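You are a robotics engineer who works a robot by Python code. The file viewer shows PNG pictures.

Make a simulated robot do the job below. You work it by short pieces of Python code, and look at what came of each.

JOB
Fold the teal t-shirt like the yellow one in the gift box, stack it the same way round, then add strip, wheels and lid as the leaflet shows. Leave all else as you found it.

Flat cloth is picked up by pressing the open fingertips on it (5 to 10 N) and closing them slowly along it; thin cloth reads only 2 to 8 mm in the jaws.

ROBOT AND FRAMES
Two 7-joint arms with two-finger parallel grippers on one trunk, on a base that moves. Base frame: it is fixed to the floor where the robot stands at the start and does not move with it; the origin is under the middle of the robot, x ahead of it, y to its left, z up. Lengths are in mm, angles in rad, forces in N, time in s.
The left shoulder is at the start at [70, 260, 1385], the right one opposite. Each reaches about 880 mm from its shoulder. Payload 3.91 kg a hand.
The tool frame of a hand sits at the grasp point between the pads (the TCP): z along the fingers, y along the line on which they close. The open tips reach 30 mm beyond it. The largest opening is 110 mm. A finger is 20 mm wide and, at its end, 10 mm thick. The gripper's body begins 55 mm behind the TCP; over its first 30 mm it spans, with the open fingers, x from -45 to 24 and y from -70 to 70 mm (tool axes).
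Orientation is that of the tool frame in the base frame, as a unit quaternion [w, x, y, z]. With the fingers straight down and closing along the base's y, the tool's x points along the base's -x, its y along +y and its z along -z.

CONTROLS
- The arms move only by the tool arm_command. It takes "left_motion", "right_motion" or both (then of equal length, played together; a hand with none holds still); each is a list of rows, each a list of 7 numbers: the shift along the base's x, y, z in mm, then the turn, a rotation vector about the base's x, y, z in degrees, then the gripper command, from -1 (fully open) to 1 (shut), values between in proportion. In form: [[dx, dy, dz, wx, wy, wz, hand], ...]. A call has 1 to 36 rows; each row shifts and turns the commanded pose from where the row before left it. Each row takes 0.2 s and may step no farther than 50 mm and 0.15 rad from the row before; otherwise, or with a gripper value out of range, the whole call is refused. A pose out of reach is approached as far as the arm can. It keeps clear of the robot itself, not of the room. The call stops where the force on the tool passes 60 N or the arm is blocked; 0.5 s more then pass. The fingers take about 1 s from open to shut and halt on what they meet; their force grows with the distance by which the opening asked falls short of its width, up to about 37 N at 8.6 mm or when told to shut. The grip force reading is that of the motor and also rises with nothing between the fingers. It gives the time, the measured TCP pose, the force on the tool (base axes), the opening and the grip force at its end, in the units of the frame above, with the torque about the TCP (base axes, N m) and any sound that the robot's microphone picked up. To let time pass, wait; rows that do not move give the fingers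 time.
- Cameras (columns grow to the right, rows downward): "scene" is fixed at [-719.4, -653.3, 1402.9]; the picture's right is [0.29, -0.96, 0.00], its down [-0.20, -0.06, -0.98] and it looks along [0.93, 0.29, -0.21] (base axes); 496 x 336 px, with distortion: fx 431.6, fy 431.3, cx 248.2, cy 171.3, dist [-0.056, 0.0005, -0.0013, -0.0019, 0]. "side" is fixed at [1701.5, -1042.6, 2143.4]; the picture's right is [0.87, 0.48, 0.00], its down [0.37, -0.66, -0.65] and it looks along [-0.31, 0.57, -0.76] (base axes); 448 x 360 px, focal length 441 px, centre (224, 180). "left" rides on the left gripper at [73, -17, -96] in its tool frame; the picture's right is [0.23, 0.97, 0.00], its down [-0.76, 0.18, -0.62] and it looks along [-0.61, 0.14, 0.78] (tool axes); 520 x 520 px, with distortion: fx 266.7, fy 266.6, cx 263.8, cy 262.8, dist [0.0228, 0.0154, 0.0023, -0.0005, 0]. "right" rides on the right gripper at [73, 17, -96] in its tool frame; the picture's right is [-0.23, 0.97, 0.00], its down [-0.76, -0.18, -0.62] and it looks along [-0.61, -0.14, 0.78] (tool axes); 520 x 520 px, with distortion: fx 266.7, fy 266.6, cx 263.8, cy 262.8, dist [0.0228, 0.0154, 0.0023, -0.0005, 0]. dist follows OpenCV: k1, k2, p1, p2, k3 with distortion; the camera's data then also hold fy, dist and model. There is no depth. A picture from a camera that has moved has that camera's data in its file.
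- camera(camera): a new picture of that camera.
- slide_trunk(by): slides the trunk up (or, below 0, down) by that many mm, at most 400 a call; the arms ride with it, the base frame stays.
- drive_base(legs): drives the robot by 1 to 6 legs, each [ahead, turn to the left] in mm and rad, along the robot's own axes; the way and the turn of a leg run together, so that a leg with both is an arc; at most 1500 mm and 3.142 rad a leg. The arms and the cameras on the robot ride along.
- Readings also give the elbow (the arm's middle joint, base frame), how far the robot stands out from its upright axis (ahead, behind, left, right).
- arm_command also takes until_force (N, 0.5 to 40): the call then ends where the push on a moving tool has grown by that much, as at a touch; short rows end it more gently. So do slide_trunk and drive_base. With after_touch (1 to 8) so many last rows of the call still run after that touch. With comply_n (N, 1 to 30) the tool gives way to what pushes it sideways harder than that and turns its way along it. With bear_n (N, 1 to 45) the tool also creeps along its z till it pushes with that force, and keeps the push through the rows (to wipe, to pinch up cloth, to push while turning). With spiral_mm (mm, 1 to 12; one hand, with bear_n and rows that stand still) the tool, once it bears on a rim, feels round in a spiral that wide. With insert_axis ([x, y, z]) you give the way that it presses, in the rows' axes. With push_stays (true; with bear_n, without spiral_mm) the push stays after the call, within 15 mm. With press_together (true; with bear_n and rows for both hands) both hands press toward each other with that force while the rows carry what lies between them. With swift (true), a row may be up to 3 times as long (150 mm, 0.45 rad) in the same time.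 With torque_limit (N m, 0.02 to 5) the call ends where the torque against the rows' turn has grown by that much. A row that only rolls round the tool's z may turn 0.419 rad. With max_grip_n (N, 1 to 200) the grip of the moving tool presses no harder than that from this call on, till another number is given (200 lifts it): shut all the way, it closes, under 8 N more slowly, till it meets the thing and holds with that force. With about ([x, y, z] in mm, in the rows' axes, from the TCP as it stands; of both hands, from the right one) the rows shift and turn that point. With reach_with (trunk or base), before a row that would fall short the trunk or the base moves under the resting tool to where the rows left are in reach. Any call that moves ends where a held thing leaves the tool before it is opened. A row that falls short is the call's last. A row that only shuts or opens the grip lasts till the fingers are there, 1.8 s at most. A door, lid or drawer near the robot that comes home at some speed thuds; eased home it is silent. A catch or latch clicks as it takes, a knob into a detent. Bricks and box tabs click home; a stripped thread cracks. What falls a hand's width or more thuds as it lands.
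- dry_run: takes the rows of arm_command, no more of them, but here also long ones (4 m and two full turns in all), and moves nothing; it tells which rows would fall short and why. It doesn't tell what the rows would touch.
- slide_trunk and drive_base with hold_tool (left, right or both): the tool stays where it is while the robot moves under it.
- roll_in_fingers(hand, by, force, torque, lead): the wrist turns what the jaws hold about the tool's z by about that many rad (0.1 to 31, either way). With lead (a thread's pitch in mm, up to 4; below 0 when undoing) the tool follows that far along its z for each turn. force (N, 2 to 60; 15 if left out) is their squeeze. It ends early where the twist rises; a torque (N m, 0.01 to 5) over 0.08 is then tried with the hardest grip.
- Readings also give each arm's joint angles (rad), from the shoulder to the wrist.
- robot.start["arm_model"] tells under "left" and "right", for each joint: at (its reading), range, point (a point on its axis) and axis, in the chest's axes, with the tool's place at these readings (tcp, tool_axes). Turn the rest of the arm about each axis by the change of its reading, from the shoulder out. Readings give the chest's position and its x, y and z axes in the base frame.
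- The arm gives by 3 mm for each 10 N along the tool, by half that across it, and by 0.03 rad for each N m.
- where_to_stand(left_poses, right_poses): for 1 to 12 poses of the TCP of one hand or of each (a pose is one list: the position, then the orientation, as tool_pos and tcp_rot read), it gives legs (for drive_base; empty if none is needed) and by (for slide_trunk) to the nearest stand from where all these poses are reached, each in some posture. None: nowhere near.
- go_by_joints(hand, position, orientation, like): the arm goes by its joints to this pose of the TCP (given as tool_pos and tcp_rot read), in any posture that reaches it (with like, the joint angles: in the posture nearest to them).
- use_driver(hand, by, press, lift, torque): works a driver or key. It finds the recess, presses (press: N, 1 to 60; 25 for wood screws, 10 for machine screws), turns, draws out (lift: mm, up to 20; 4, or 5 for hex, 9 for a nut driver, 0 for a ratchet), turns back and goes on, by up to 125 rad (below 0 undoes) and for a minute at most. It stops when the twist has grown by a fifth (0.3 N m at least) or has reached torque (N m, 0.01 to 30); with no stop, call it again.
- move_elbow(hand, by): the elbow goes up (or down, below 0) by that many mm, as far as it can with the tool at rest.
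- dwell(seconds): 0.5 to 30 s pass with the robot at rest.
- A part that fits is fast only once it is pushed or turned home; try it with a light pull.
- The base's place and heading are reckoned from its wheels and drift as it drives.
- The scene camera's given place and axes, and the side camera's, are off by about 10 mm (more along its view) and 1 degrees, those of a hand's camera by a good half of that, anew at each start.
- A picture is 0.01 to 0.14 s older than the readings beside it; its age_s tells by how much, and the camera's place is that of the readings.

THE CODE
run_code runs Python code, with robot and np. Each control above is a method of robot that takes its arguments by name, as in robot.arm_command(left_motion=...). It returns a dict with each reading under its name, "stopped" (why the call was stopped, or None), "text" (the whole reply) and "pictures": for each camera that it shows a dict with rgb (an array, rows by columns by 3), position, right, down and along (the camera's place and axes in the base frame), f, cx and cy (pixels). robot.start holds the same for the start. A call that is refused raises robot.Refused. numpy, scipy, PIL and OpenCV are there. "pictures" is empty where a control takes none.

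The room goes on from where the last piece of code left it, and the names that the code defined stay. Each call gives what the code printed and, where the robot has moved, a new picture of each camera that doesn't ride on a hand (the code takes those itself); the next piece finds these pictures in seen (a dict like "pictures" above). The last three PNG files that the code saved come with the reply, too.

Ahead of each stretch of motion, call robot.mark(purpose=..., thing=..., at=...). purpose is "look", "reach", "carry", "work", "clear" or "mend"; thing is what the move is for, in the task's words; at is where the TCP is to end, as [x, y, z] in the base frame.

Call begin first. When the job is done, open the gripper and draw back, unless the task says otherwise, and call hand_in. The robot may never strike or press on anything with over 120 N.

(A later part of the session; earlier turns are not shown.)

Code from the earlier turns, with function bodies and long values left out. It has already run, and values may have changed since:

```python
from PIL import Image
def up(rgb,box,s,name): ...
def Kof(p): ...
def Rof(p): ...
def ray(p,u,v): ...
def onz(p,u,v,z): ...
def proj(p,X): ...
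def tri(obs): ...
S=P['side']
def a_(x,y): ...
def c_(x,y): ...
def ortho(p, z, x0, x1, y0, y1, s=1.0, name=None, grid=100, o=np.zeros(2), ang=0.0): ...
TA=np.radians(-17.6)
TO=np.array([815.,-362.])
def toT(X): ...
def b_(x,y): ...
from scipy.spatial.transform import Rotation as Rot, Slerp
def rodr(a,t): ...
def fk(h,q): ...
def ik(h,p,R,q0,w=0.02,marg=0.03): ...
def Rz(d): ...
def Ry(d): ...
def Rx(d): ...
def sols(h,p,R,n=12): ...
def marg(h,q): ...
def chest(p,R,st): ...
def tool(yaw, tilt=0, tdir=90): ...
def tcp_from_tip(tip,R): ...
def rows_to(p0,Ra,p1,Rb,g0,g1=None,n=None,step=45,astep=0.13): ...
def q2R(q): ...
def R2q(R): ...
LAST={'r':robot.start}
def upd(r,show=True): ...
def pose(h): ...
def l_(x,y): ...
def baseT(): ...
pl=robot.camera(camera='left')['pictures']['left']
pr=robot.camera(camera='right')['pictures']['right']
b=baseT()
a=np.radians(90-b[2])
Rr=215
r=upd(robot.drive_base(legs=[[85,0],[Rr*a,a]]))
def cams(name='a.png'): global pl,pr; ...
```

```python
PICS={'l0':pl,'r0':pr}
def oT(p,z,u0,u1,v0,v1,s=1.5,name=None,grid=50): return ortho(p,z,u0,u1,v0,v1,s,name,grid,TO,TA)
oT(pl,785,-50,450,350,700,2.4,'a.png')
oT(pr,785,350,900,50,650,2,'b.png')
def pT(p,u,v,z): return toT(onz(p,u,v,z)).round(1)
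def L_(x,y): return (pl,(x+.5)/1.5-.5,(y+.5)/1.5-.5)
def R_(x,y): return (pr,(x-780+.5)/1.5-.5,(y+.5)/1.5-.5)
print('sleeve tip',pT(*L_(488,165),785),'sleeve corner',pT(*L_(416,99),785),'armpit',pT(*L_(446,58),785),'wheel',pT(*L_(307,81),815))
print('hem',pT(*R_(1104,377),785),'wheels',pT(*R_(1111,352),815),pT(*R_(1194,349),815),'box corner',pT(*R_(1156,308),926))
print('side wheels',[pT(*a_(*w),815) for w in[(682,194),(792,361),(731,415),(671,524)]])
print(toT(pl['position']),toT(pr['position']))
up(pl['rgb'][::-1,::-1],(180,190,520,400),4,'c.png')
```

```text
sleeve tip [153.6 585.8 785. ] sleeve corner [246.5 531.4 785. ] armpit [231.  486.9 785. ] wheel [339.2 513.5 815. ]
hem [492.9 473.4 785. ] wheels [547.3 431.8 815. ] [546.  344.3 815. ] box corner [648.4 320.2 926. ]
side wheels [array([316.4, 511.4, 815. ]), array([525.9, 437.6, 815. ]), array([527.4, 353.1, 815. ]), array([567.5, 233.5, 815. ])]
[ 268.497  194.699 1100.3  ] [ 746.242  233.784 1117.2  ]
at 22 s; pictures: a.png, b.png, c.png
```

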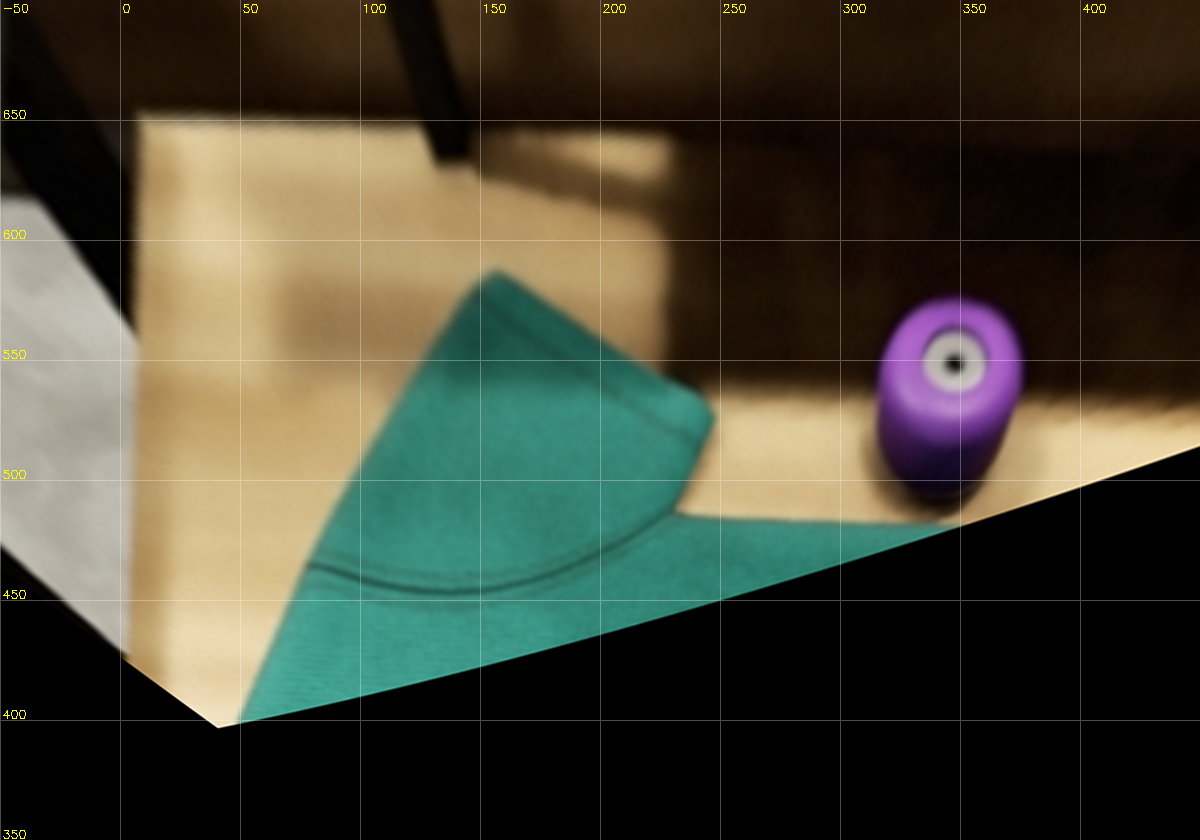

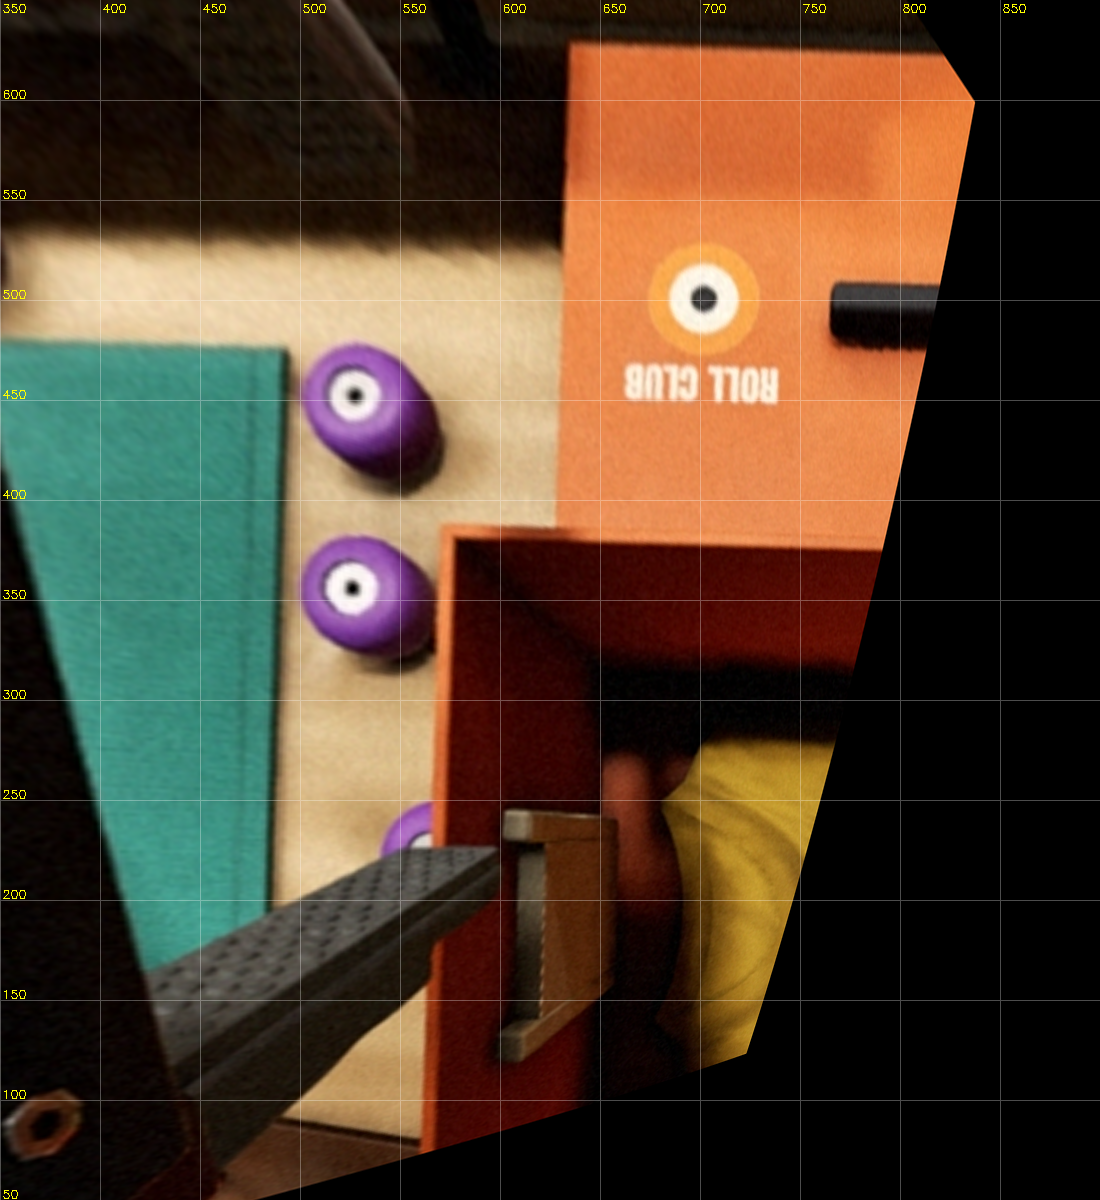

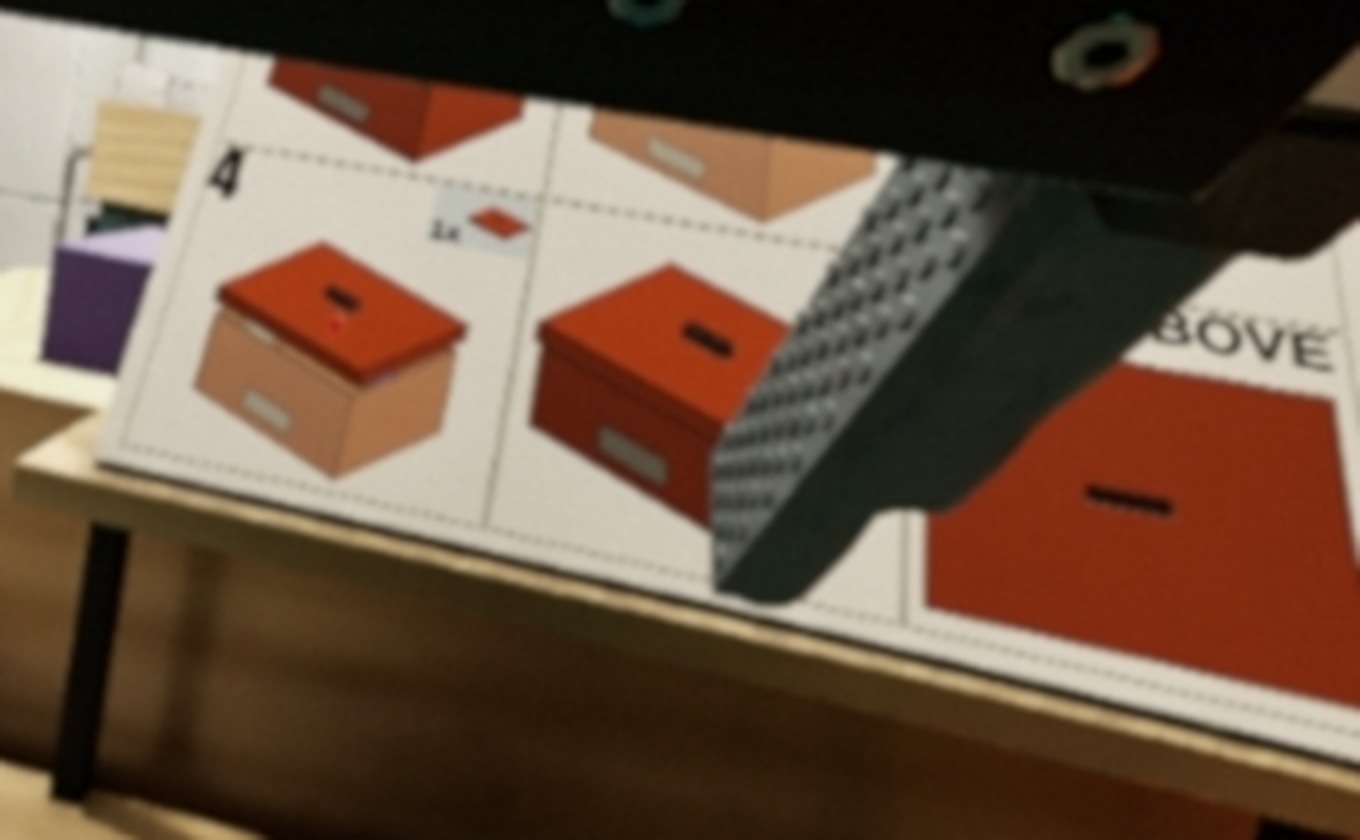

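```python
TO0,TA0=TO.copy(),TA
def fit2d(A,B):
    A=np.array(A,float);B=np.array(B,float);a=A-A.mean(0);b=B-B.mean(0)
    th=np.arctan2((a[:,0]*b[:,1]-a[:,1]*b[:,0]).sum(),(a*b).sum());R=np.array([[np.cos(th),-np.sin(th)],[np.sin(th),np.cos(th)]])
    t=B.mean(0)-R@A.mean(0);return th,t,(A@R.T+t-B)
def R2(a): return np.array([[np.cos(a),-np.sin(a)],[np.sin(a),np.cos(a)]])
th,t,res=fit2d([(316.4,511.4),(525.9,437.6),(527.4,353.1),(475,478),(212,478),(135,573)],[(339.2,513.5),(547.3,431.8),(546,344.3),(492.9,474.5),(231,485),(153.6,585.8)])
print(np.degrees(th),t,res.round(1).tolist())
TO=TO0+R2(TA0)@t;TA=TA0+th
def fromT(X): return np.r_[TO+R2(TA)@np.array(X[:2],float),X[2]]
def RT(): return Rz(np.degrees(TA))
def oS(p,z,u0,u1,v0,v1,s=1.5,name=None,grid=50): return ortho(p,z,u0,u1,v0,v1,s,name,grid,TO0,TA0)
def tipT(h):
    p,R=pose(h);return toT(p+30*R[:,2]),RT().T@R
from scipy.interpolate import PchipInterpolator, CubicSpline
def gw(w): return float(np.clip(1-w/55,-1,1))
GR={'left':-1.,'right':-1.}
def path(h,wps,n,ease=True,ts=None,start=None):
    # wps: (fingertip in table frame, R in table frame, grip command)
    p0,Ra=tipT(h) if start is None else start[:2]
    Ps=np.array([p0]+[w[0] for w in wps],float);Rs=[Ra]+[w[1] for w in wps];Gs=np.array([GR[h] if start is None else start[2]]+[w[2] for w in wps],float)
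    if ts is None:
        d=np.linalg.norm(np.diff(Ps,axis=0),axis=1);a=np.array([np.linalg.norm(Rot.from_matrix(Rs[i+1]@Rs[i].T).as_rotvec()) for i in range(len(wps))])
        ts=np.r_[0,np.cumsum(np.maximum(np.maximum(d,a*330),1))]
    ts=np.array(ts,float);ts=ts/ts[-1]
    x=np.arange(n+1)/n
    if ease and n>3:
        w=np.minimum(1,np.minimum(np.arange(n)+1,n-np.arange(n))/2.6);x=np.r_[0,np.cumsum(w)]/w.sum();x[-1]=1
    pp=PchipInterpolator(ts,Ps)(x);RR=Slerp(ts,Rot.from_matrix(Rs))(x).as_matrix();gg=np.interp(x,ts,Gs)
    Wp=[fromT(p-30*R[:,2]) for p,R in zip(pp,RR)];WR=[RT()@R for R in RR]
    return [list(Wp[i+1]-Wp[i])+list(np.degrees(Rot.from_matrix(WR[i+1]@WR[i].T).as_rotvec()))+[float(gg[i+1])] for i in range(n)]
def okrows(m): m=np.array(m);return np.linalg.norm(m[:,:3],axis=1).max()<49 and np.radians(np.linalg.norm(m[:,3:6],axis=1)).max()<0.147
def plan(L=None,R=None,n=None,nmin=2,**k):
    for nn in ([n] if n else range(nmin,37)):
        m={}
        if L: m['left_motion']=path('left',L,nn,**k)
        if R: m['right_motion']=path('right',R,nn,**k)
        if all(okrows(v) for v in m.values()): return m
    raise Exception('too long')
def dry(m):
    t=robot.dry_run(**m)['text'];print('dry:',len(list(m.values())[0]),'rows;',t);return 'every row is in reach' in t
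def do(m,check=True,show=True,**k):
    if check and not dry(m): raise Exception('not in reach')
    r=upd(robot.arm_command(**m,**k),False)
    for h in GR:
        if h+'_motion' in m: GR[h]=m[h+'_motion'][-1][6]
    if show: status(r)
    return r
def status(r):
    L=LAST['r'];print('t',L['t'],'stopped:',r['stopped'],'base',baseT().round(1),'chest z',L['chest position'][2])
    for h in('left','right'):
        print(' ',h,'tip',tipT(h)[0].round(1),'F_T',(RT().T@np.array(L[h+'_wrist_force'])).round(1),'w',L[h+'_gripper_width'],'g',L[h+'_grip_force'],'q',np.round(L[h+'_joint angles'],2))
    extra=[l for l in r['text'].split('\n') if not any(l.startswith(k) for k in list(robot.start.keys())+['left joints','right joints'])]
    if extra: print('  ',extra)
def mark(p,thing,tip): robot.mark(purpose=p,thing=thing,at=[round(float(x)) for x in fromT(np.array(tip,float)+[0,0,30])])
status(r)
m=plan(L=[([68,397,890],tool(180),gw(46))],R=[([540,340,985],tool(0,8),gw(80)),([459,397,890],tool(0),gw(46))])
dry(m)
m2=plan(L=[([68,397,890],tool(180),gw(46)),([68,397,785],tool(180),gw(46))],R=[([459,397,890],tool(0),gw(46)),([459,397,785],tool(0),gw(46))]);dry(m2)
```

```text
-2.2961402566523565 [ 1.106 15.647] [[-1.5, 0.5], [-3.2, 0.0], [-3.8, 3.0], [2.0, -0.3], [1.1, -0.2], [5.4, -3.0]]
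t 21.7 stopped: None base [ 430.  -167.2   92.8] chest z 1383.7
  left tip [ 237.6  328.9 1062.3] F_T [ 0.5 -0.8 -0.2] w 110.0 g 0.0 q [ 0.26  0.35 -0.58  2.34 -0.17 -1.71  0.83]
  right tip [ 660.8  293.4 1000.7] F_T [ 0.4 -0.3  0.2] w 110.0 g 0.0 q [ 1.57  0.66 -2.    2.22 -1.21 -0.51  1.51]
   ['cut short: leg 2']
dry: 14 rows; every row is in reach
dry: 16 rows; left hand would fall short: row 3, 4, 5, 6 (row 3: the arm would meet the robot's body; short by 4.0 mm and 0.017 rad; another posture of the arm reaches the last pose; with reach_with the robot looks for a place from which the rows are in reach)
at 22 s; pictures: scene, side
```

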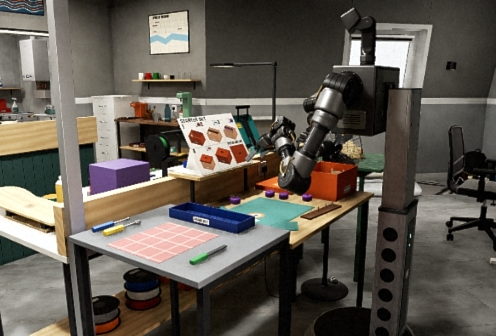

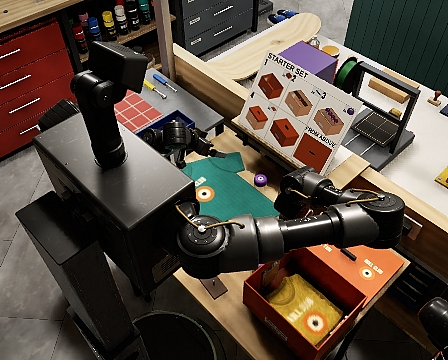

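```python
def chain(h,wps,start=None):
    p,R=tipT(h) if start is None else start;out=[]
    for w in wps:
        a=fromT(p-30*R[:,2]);b=fromT(np.array(w[0],float)-30*w[1][:,2])
        out.append(list(b-a)+list(np.degrees(Rot.from_matrix(RT()@w[1]@R.T@RT().T).as_rotvec()))+[w[2]]);p,R=np.array(w[0],float),w[1]
    return out
def dchain(L=None,R=None):
    m={}
    if L:m['left_motion']=chain('left',L)
    if R:m['right_motion']=chain('right',R)
    return dry(m)
for yl in (180,0):
  seq=[(397,130,0),(397,0,0),(430,150,15),(520,350,40),(400,220,35),(300,120,30),(190,10,28),(190,100,10),(410,100,0),(410,0,0)]
  dchain(L=[([68,v,785+h],tool(yl,t),0) for v,h,t in seq],R=[([459,v,785+h],tool(0,t),0) for v,h,t in seq])
print(tri([a_(783,588),]+[(S,0,0)])[0] if 0 else '')
```

```text
dry: 10 rows; left hand would fall short: row 6, 7, 8 (row 6: the arm would meet the robot's body; short by 12.0 mm and 0.0 rad; another posture of the arm reaches the last pose; with reach_with the robot looks for a place from which the rows are in reach)
dry: 10 rows; left hand would fall short: row 7, 8 (row 7: the arm would meet the robot's body; short by 155.0 mm and 0.017 rad; another posture of the arm reaches the last pose; with reach_with the robot looks for a place from which the rows are in reach)
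at 22 s; pictures: scene, side
```

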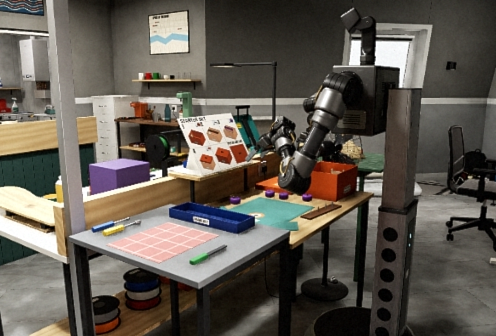

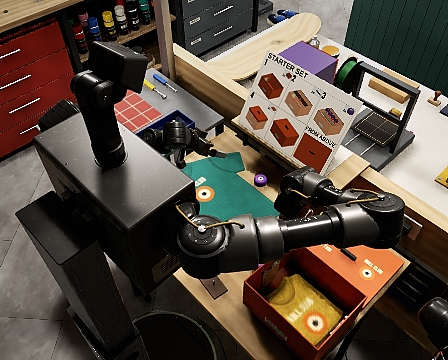

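```python
def tochest(tip,R):
    L=LAST['r'];A=np.array(L['chest axes']);p=fromT(np.array(tip,float)-30*R[:,2])
    return A@(p-np.array(L['chest position'])),A@RT()@R
def fromchest(p):
    L=LAST['r'];A=np.array(L['chest axes']);return toT(A.T@p+np.array(L['chest position']))
def show_sols(h,tip,R,n=30):
    ss=sols(h,*tochest(tip,R),n=n);ss=sorted(ss,key=lambda q:fk(h,q)[2][3][2]);last=-1e9
    for q in ss:
        e=fk(h,q)[2][3]
        if e[2]-last>15: print('  ',q.round(2).tolist(),'elbow T',fromchest(e).round(),round(marg(h,q),2));last=e[2]
    return ss
for v,hh,t in [(397,130,0),(397,0,0),(520,350,40),(190,10,28)]:
    print(v,hh,t);show_sols('left',[68,v,785+hh],tool(180,t))
```

```text
397 130 0
   [0.5, 0.08, 0.11, 1.39, 0.06, -1.89, -1.8] elbow T [ 125.   99. 1067.] 0.11
   [0.63, -0.04, 0.59, 1.24, -1.1, -1.98, -1.03] elbow T [ 153.  137. 1092.] 0.03
   [1.12, 0.59, -1.27, 1.12, -1.44, -0.35, 0.41] elbow T [ -30.  189. 1248.] 0.03
   [1.23, 0.6, -1.52, 1.17, -1.32, -0.2, 0.49] elbow T [ -34.  197. 1274.] 0.15
   [1.29, 0.6, -1.67, 1.19, -1.25, -0.12, 0.54] elbow T [ -34.  202. 1289.] 0.22
   [1.47, 0.56, -2.08, 1.27, -1.0, 0.08, 0.71] elbow T [ -25.  218. 1334.] 0.46
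   [1.55, 0.52, -2.29, 1.3, -0.86, 0.16, 0.81] elbow T [ -13.  227. 1356.] 0.28
397 0 0
   [0.49, 0.08, 0.13, 0.98, -0.05, -1.47, -1.72] elbow T [ 125.   97. 1065.] 0.48
   [0.57, 0.21, 0.04, 0.83, -0.79, -1.35, -0.98] elbow T [  78.  116. 1088.] 0.61
   [0.65, 0.29, -0.18, 0.71, -1.01, -1.17, -0.67] elbow T [  55.  136. 1113.] 0.46
   [0.76, 0.35, -0.5, 0.63, -1.11, -0.92, -0.43] elbow T [  41.  156. 1139.] 0.35
   [0.9, -0.15, 1.05, 0.6, 1.15, -0.65, 2.97] elbow T [ 183.  202. 1162.] 0.03
   [0.93, 0.4, -1.16, 0.61, -1.13, -0.42, -0.05] elbow T [  35.  185. 1178.] 0.33
   [1.05, 0.41, -1.64, 0.7, -1.03, -0.1, 0.24] elbow T [  33.  201. 1204.] 0.43
   [1.13, 0.4, -1.91, 0.76, -0.92, 0.06, 0.41] elbow T [  33.  210. 1220.] 0.54
   [1.27, 0.34, -2.41, 0.89, -0.62, 0.27, 0.78] elbow T [  45.  229. 1253.] 0.15
520 350 40
   [0.68, -0.02, 0.23, 1.71, 0.1, -1.69, -1.93] elbow T [ 157.  154. 1107.] 0.32
   [0.73, 0.1, -0.09, 1.64, 0.99, -1.73, -2.5] elbow T [ 119.  166. 1122.] 0.28
   [1.05, 0.67, -0.65, 1.56, -1.44, -0.8, 0.35] elbow T [ -64.  165. 1252.] 0.03
   [1.13, 0.73, -0.82, 1.58, -1.35, -0.72, 0.41] elbow T [ -79.  163. 1276.] 0.12
   [1.19, 0.76, -0.95, 1.59, -1.29, -0.67, 0.44] elbow T [ -86.  162. 1292.] 0.18
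   [1.3, 0.8, -1.15, 1.61, -1.19, -0.6, 0.51] elbow T [ -95.  161. 1319.] 0.27
   [1.54, 0.82, -1.57, 1.64, -1.01, -0.49, 0.63] elbow T [-101.  163. 1375.] 0.46
   [1.8, 0.78, -2.02, 1.67, -0.79, -0.38, 0.77] elbow T [ -90.  169. 1436.] 0.55
190 10 28
   [-0.24, -0.16, 0.64, 1.89, -0.76, -1.1, -1.5] elbow T [ 213. -169. 1012.] 0.24
   [-0.37, 0.32, 0.11, 1.9, -0.56, -0.96, -0.96] elbow T [  51. -211. 1038.] 0.61
   [-0.36, 0.48, -0.08, 1.91, -0.46, -0.93, -0.81] elbow T [  -2. -202. 1058.] 0.61
   [-0.33, 0.6, -0.22, 1.91, -0.39, -0.91, -0.69] elbow T [ -37. -188. 1075.] 0.6
   [-0.28, 0.71, -0.38, 1.91, -0.32, -0.89, -0.58] elbow T [ -69. -169. 1094.] 0.6
   [-0.18, 0.83, -0.59, 1.91, -0.23, -0.87, -0.46] elbow T [-100. -141. 1116.] 0.6
   [-0.07, 0.91, -0.79, 1.92, -0.16, -0.87, -0.36] elbow T [-119. -114. 1134.] 0.6
   [0.14, 1.0, -1.13, 1.92, -0.06, -0.86, -0.23] elbow T [-137.  -73. 1159.] 0.6
   [0.32, 1.03, -1.39, 1.92, 0.01, -0.86, -0.14] elbow T [-144.  -44. 1175.] 0.6
   [0.58, 1.03, -1.75, 1.92, 0.1, -0.86, -0.02] elbow T [-146.   -2. 1196.] 0.6
   [0.81, 0.99, -2.08, 1.92, 0.18, -0.87, 0.09] elbow T [-141.   38. 1213.] 0.48
   [0.99, 0.91, -2.37, 1.91, 0.27, -0.88, 0.21] elbow T [-127.   78. 1229.] 0.19
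at 22 s; pictures: none, as the robot has not moved
```

```python
qL=np.array(LAST['r']['left_joint angles']);qT=np.array([1.35,0.59,-1.8,1.22,-1.17,-0.05,0.6])
tp=[]
for s in np.linspace(0,1,9):
    p,R,pts,_=fk('left',qL+(qT-qL)*s);tp.append(fromchest(p+30*R[:,2]));print(tp[-1].round(),fromchest(pts[3]).round())
```

```text
[ 237.  329. 1063.] [  49.    8. 1041.]
[ 291.  370. 1058.] [  40.   49. 1061.]
[ 335.  394. 1039.] [  30.   87. 1086.]
[ 359.  406. 1005.] [  21.  120. 1116.]
[353. 410. 963.] [  11.  149. 1149.]
[315. 412. 923.] [   0.  172. 1185.]
[249. 412. 897.] [ -10.  190. 1224.]
[163. 408. 894.] [ -21.  202. 1263.]
[ 73. 399. 916.] [ -32.  208. 1304.]
at 22 s; pictures: none, as the robot has not moved
```

```python
def gbj(h,tip,R,like):
    p=fromT(np.array(tip,float)-30*R[:,2])
    r=upd(robot.go_by_joints(hand=h,position=[float(x) for x in p],orientation=[float(x) for x in R2q(RT()@R)],like=[float(x) for x in like]),False);status(r);return r
mark('reach','teal t-shirt, shoulder and hem on the far fold line',[68,397,785])
gbj('left',[68,397,915],tool(180),qT)
r=do(plan(R=[([540,345,985],tool(0,8),gw(80)),([459,397,915],tool(0),gw(46))]))
cams();PICS['l1']=pl;PICS['r1']=pr
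oT(pl,785,-30,330,150,650,2.2,'b.png');oT(pr,785,230,640,150,650,2.2,'c.png')
```

```text
t 24.3 stopped: None base [ 430.  -167.2   92.8] chest z 1383.8
  left tip [ 67.3 397.1 915.2] F_T [ 0.  -0.1  0. ] w 110.0 g 0.0 q [ 1.33  0.6  -1.76  1.21 -1.2  -0.08  0.57]
  right tip [ 660.8  293.1 1000.8] F_T [ 0.1 -0.6  0.2] w 110.0 g 0.0 q [ 1.57  0.66 -2.    2.22 -1.21 -0.51  1.51]
dry: 7 rows; every row is in reach
t 26.1 stopped: None base [ 430.  -167.2   92.8] chest z 1383.2
  left tip [ 67.9 397.3 914.9] F_T [ 0.1 -0.1 -0.2] w 110.0 g 0.0 q [ 1.33  0.6  -1.76  1.21 -1.2  -0.08  0.58]
  right tip [458.5 397.  915.5] F_T [-0.2  0.   0.3] w 45.6 g 0.1 q [ 1.41 -0.   -1.97  1.11 -1.14  0.03  1.19]
at 26 s; pictures: scene, side, a.png, b.png, c.png
```

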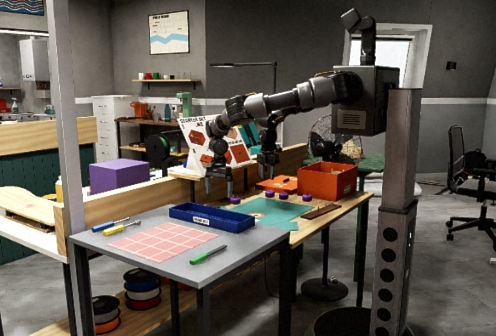

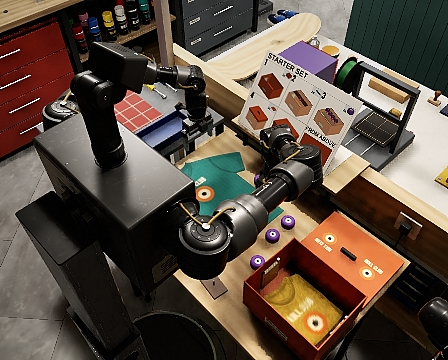

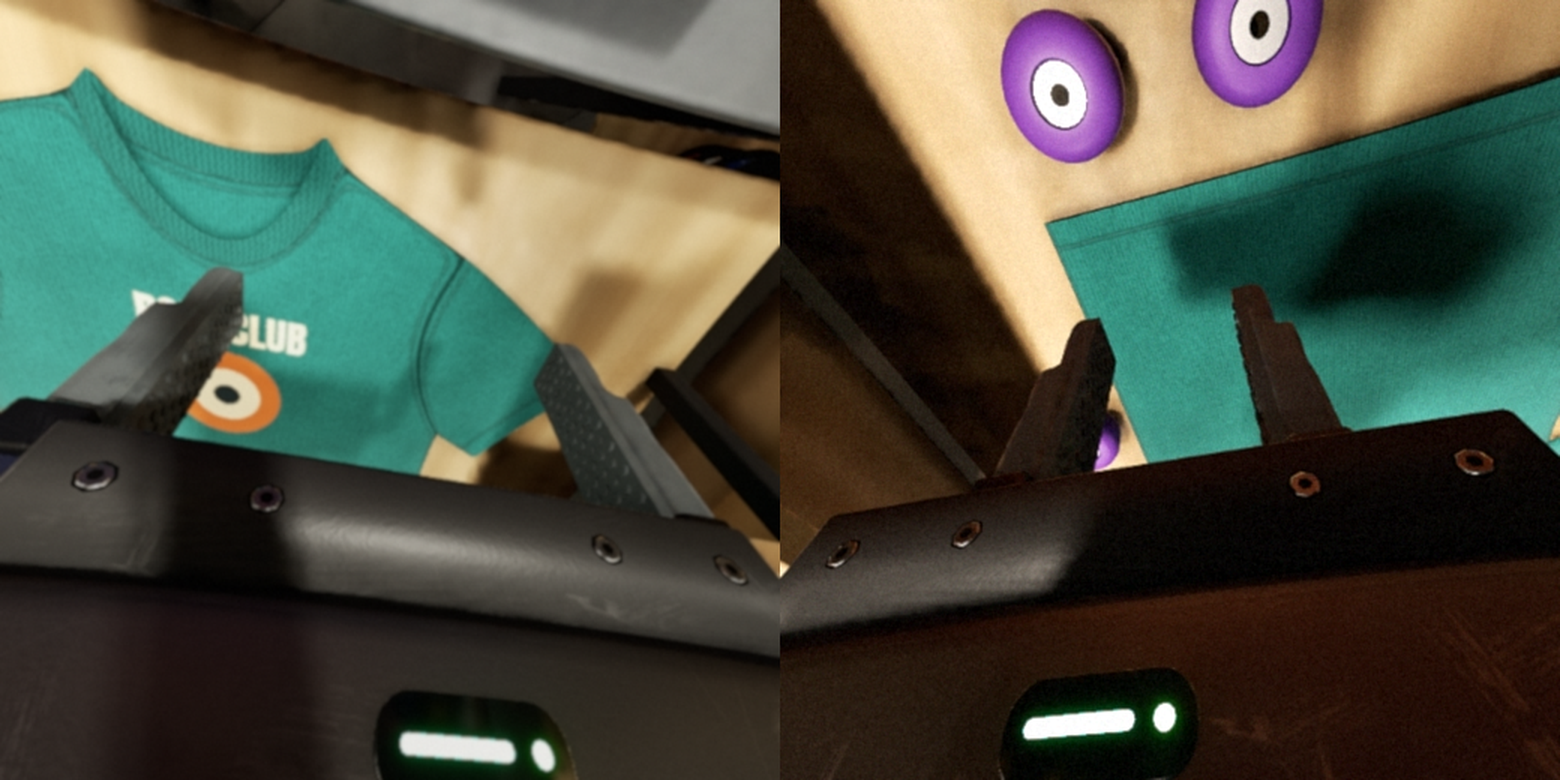

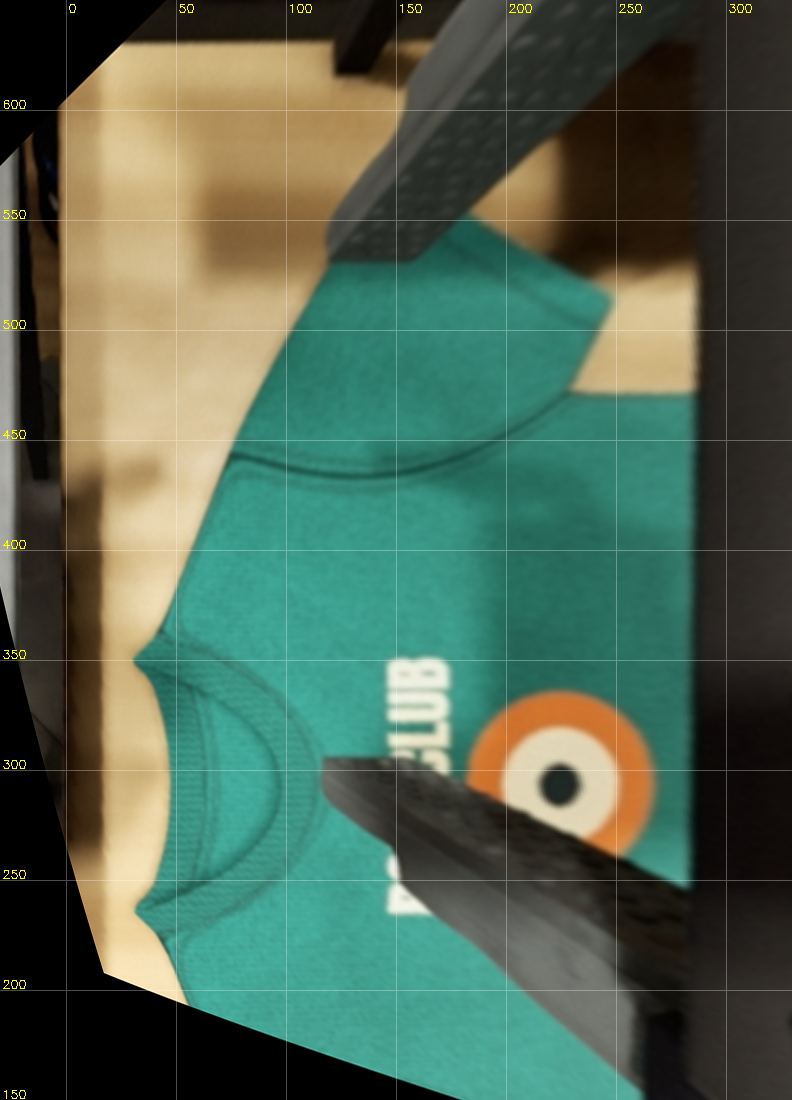

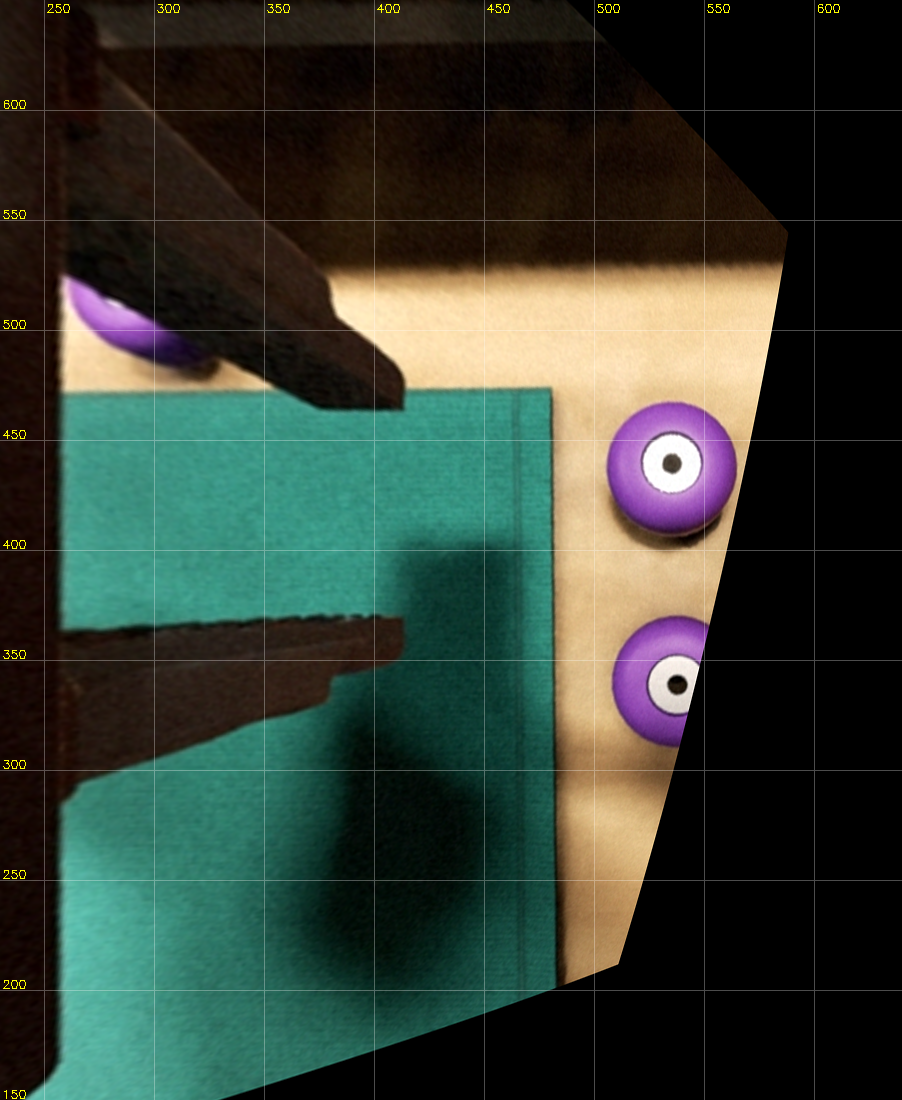

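```python
def px(k,x,y):
    return (PICS[k],(x-(780 if k[0]=='r' else 0)+.5)/1.5-.5,(y+.5)/1.5-.5)
def triT(*o): X,e=tri([px(*a) for a in o]);return toT(X).round(1),e
print('armpit',triT(('l0',446,58),('l1',438,435)))
print('sleeve corner',triT(('l0',416,99),('l1',476,457)))
print('shoulder seam',triT(('l0',641,84),('l1',466,260)))
print('hem',triT(('r0',1104,377),('r1',1046,223)))
print('w2',triT(('r0',1111,352),('r1',1061,94)))
print('w3',triT(('r0',1194,349),('r1',1258,24)))
for z in (797,802):
  print(z,[pT(*px('l1',*a),z)[:2].tolist() for a in [(86,68),(329,138),(227,395),(438,435),(476,457),(466,260)]],[pT(*px('r1',*a),z)[:2].tolist() for a in[(1046,223),(1555,76),(1146,462)]])
```

```text
armpit (array([213.7, 467. , 801.2]), [1.7, 1.2])
sleeve corner (array([227.1, 504.6, 805.9]), [1.2, 1.0])
shoulder seam (array([ 68.4, 439.1, 801.7]), [4.0, 3.5])
hem (array([482.8, 468.4, 797.4]), [0.1, 0.1])
w2 (array([535.4, 430.5, 824.7]), [0.8, 1.9])
w3 (array([537.4, 346.3, 824.8]), [0.6, 1.3])
797 [[29.3, 242.7], [28.2, 353.3], [214.3, 297.7], [219.0, 469.9], [237.3, 510.7], [71.6, 443.0]] [[482.7, 468.5], [485.4, 211.5], [272.3, 468.3]]
802 [[28.6, 245.5], [27.5, 353.9], [209.8, 299.3], [214.4, 468.1], [232.3, 508.1], [70.0, 441.7]] [[483.7, 466.6], [486.4, 214.9], [277.6, 466.5]]
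at 26 s; pictures: none, as the robot has not moved
```

```python
mark('reach','teal t-shirt, shoulder and hem on the far fold line',[72,385,800])
g0=gw(46)
r=do(plan(L=[([72,385,850],tool(180),g0),([72,385,814],tool(180),g0)],R=[([467,385,850],tool(0),g0),([467,385,814],tool(0),g0)],n=6))
dn=[[0,0,-3,0,0,0,g0]]*8
r=do(dict(left_motion=dn,right_motion=dn),check=False,until_force=3)
cams()
```

```text
dry: 6 rows; every row is in reach
t 27.7 stopped: None base [ 430.  -167.2   92.8] chest z 1383.2
  left tip [ 72.4 384.3 813.8] F_T [0.2 0.1 0.1] w 46.0 g 0.1 q [ 1.15  0.5  -1.79  0.98 -1.02 -0.08  0.46]
  right tip [467.7 385.1 813.2] F_T [0.1 0.3 0.6] w 45.6 g 0.0 q [ 1.21 -0.06 -2.06  0.86 -0.99  0.    1.06]
t 29.3 stopped: stopped in row 6 (right hand): the force on the tool changed by as much as was asked; the commanded pose now lies on the row's line, as far along as the tool got base [ 430.  -167.2   92.8] chest z 1383.1
  left tip [ 71.8 384.8 803.1] F_T [0.  0.  0.5] w 46.0 g 0.0 q [ 1.13  0.48 -1.8   0.93 -1.   -0.07  0.44]
  right tip [467.7 384.8 802.7] F_T [ 0.1 -0.6  2.3] w 45.6 g 0.0 q [ 1.19 -0.08 -2.07  0.81 -0.98  0.02  1.03]
at 29 s; pictures: scene, side, a.png
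```

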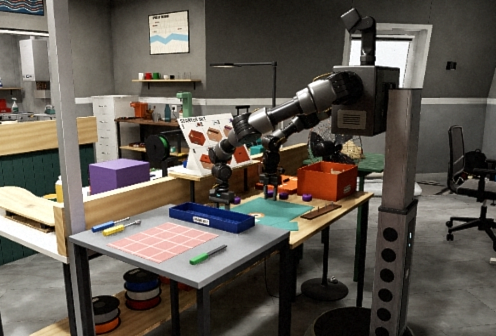

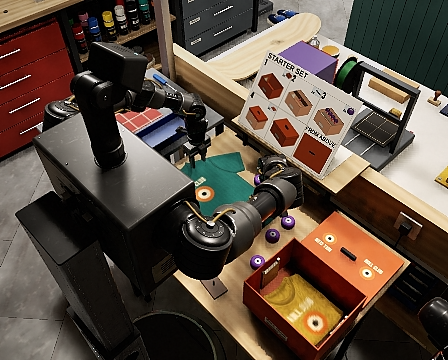

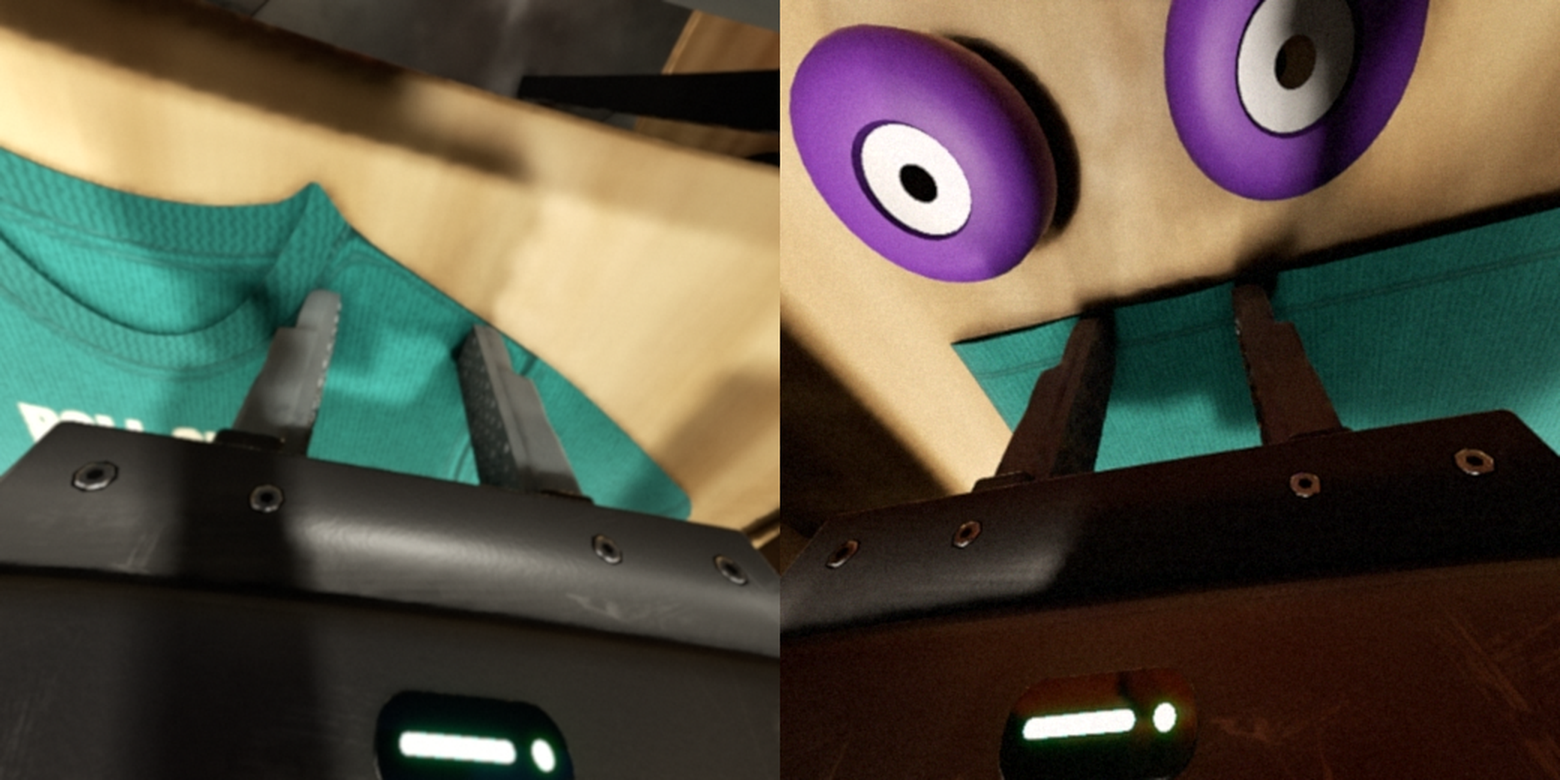

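```python
ZT=801.
def pinch(hands,w0,f=7,n=8,**k):
    rows=[[0,0,0,0,0,0,gw(w0)]]*3+[[0,0,0,0,0,0,gw(w0*(1-(i+1)/n))] for i in range(n)]+[[0,0,0,0,0,0,1]]
    return do({h+'_motion':rows for h in hands},check=False,bear_n=f,**k)
mark('work','teal t-shirt: pinch the far fold line',[72,385,801])
r=pinch(['left','right'],46)
cams()
```

```text
t 32.1 stopped: None base [ 430.  -167.2   92.8] chest z 1383.2
  left tip [ 72.4 384.2 802.1] F_T [-0.  -0.9  7.2] w 3.8 g 37.4 q [ 1.13  0.48 -1.8   0.92 -1.   -0.06  0.43]
  right tip [467.4 384.8 802.3] F_T [-0.4  0.1  4.7] w 3.6 g 36.9 q [ 1.18 -0.09 -2.07  0.78 -0.98  0.02  1.03]
   ['left_mean force: [0.0, -0.3, 6.24]', 'right_mean force: [-0.25, -0.29, 6.41]']
at 32 s; pictures: scene, side, a.png
```

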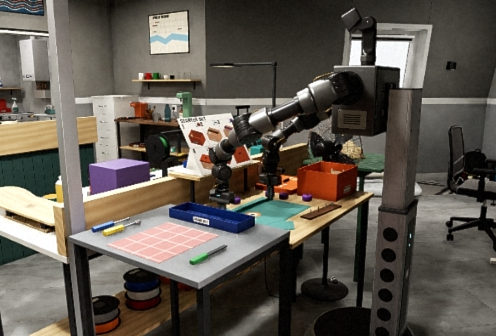

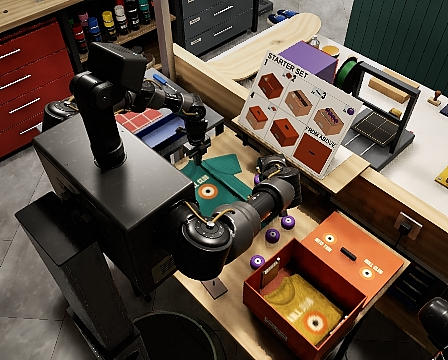

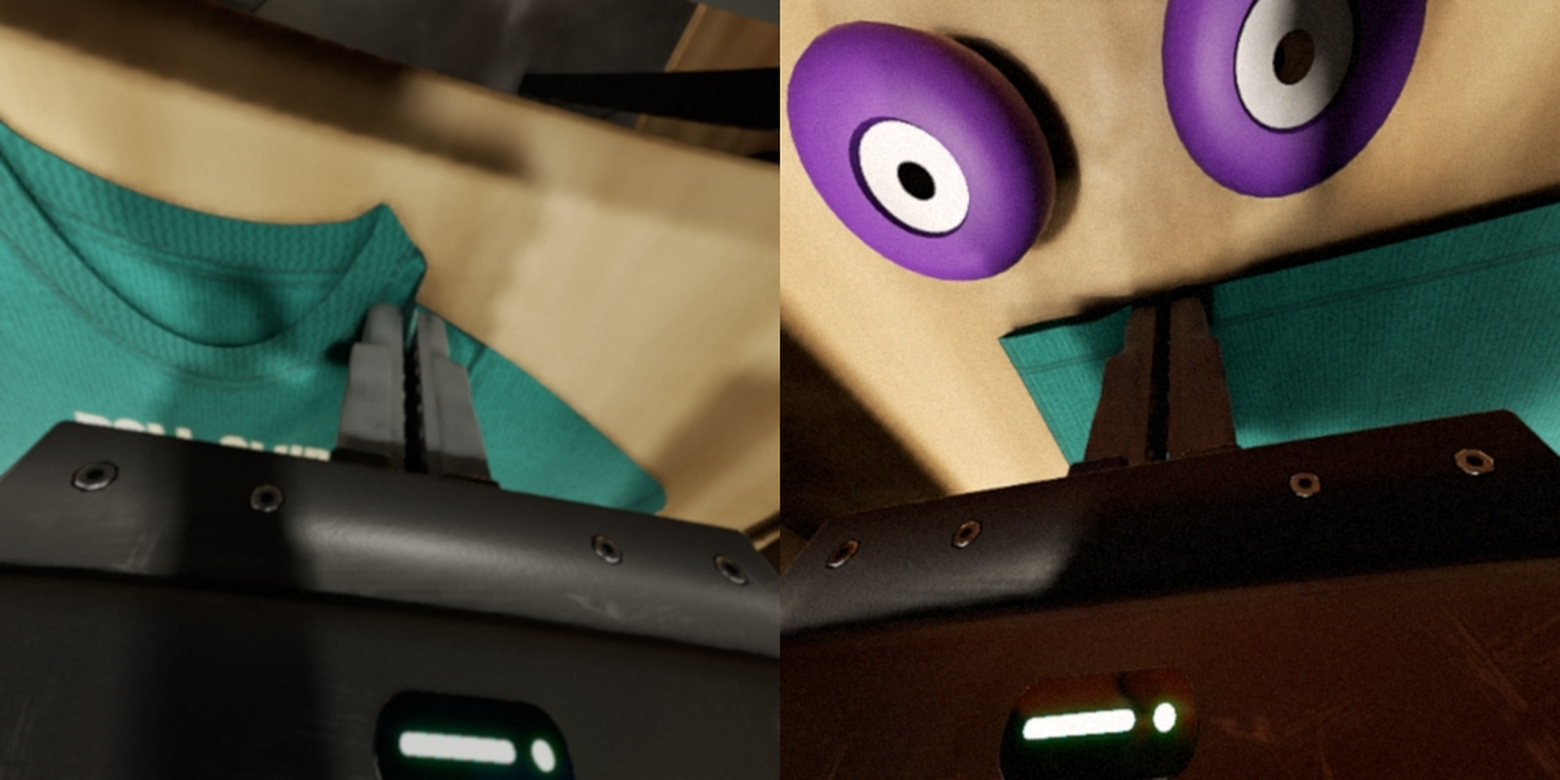

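```python
for z in (950,965): print(z,[pT(*px('l0',*a),z).tolist() for a in [(2,182),(503,320)]])
seq=[(388,60,0),(420,180,15),(470,300,32),(495,350,38)]
m=plan(L=[([73,v,ZT+h],tool(180,t),1) for v,h,t in seq],R=[([466.5,v,ZT+h],tool(0,t),1) for v,h,t in seq],n=18)
for k in m: m[k]+= [[0,0,0,0,0,0,1]]*3
mark('work','teal t-shirt: lift by the fold line to turn it over',[73,495,ZT+350])
r=do(m);cams()
def fx(name='b.png'):
    s=robot.camera(camera='side')['pictures']['side'];c=robot.camera(camera='scene')['pictures']['scene']
    a=Image.fromarray(c['rgb']).crop((180,100,380,250)).resize((800,600),Image.LANCZOS);b=Image.fromarray(s['rgb']).crop((130,100,380,350)).resize((750,750),Image.LANCZOS)
    im=Image.new('RGB',(1550,750));im.paste(a,(0,0));im.paste(b,(800,0));im.save(name);return s,c
fx();
```

```text
950 [[522.5, 545.8, 950.0], [85.5, 580.6, 950.0]]
965 [[496.3, 510.3, 965.0], [102.9, 541.6, 965.0]]
dry: 21 rows; every row is in reach
t 36.4 stopped: None base [ 430.  -167.2   92.8] chest z 1383.2
  left tip [  72.5  495.8 1147.1] F_T [ 0.8 -0.7 -0.4] w 3.6 g 37.3 q [ 1.58  0.84 -1.56  1.72 -1.11 -0.46  0.72]
  right tip [ 466.2  495.6 1148.2] F_T [-0.4  0.1 -0.4] w 3.6 g 36.6 q [ 1.81  0.12 -1.92  1.62 -1.21 -0.44  1.52]
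   ['left_mean force: [0.41, -0.91, -0.51]', 'right_mean force: [-0.02, 0.18, -0.12]']
at 38 s; pictures: scene, side, a.png, b.png
```

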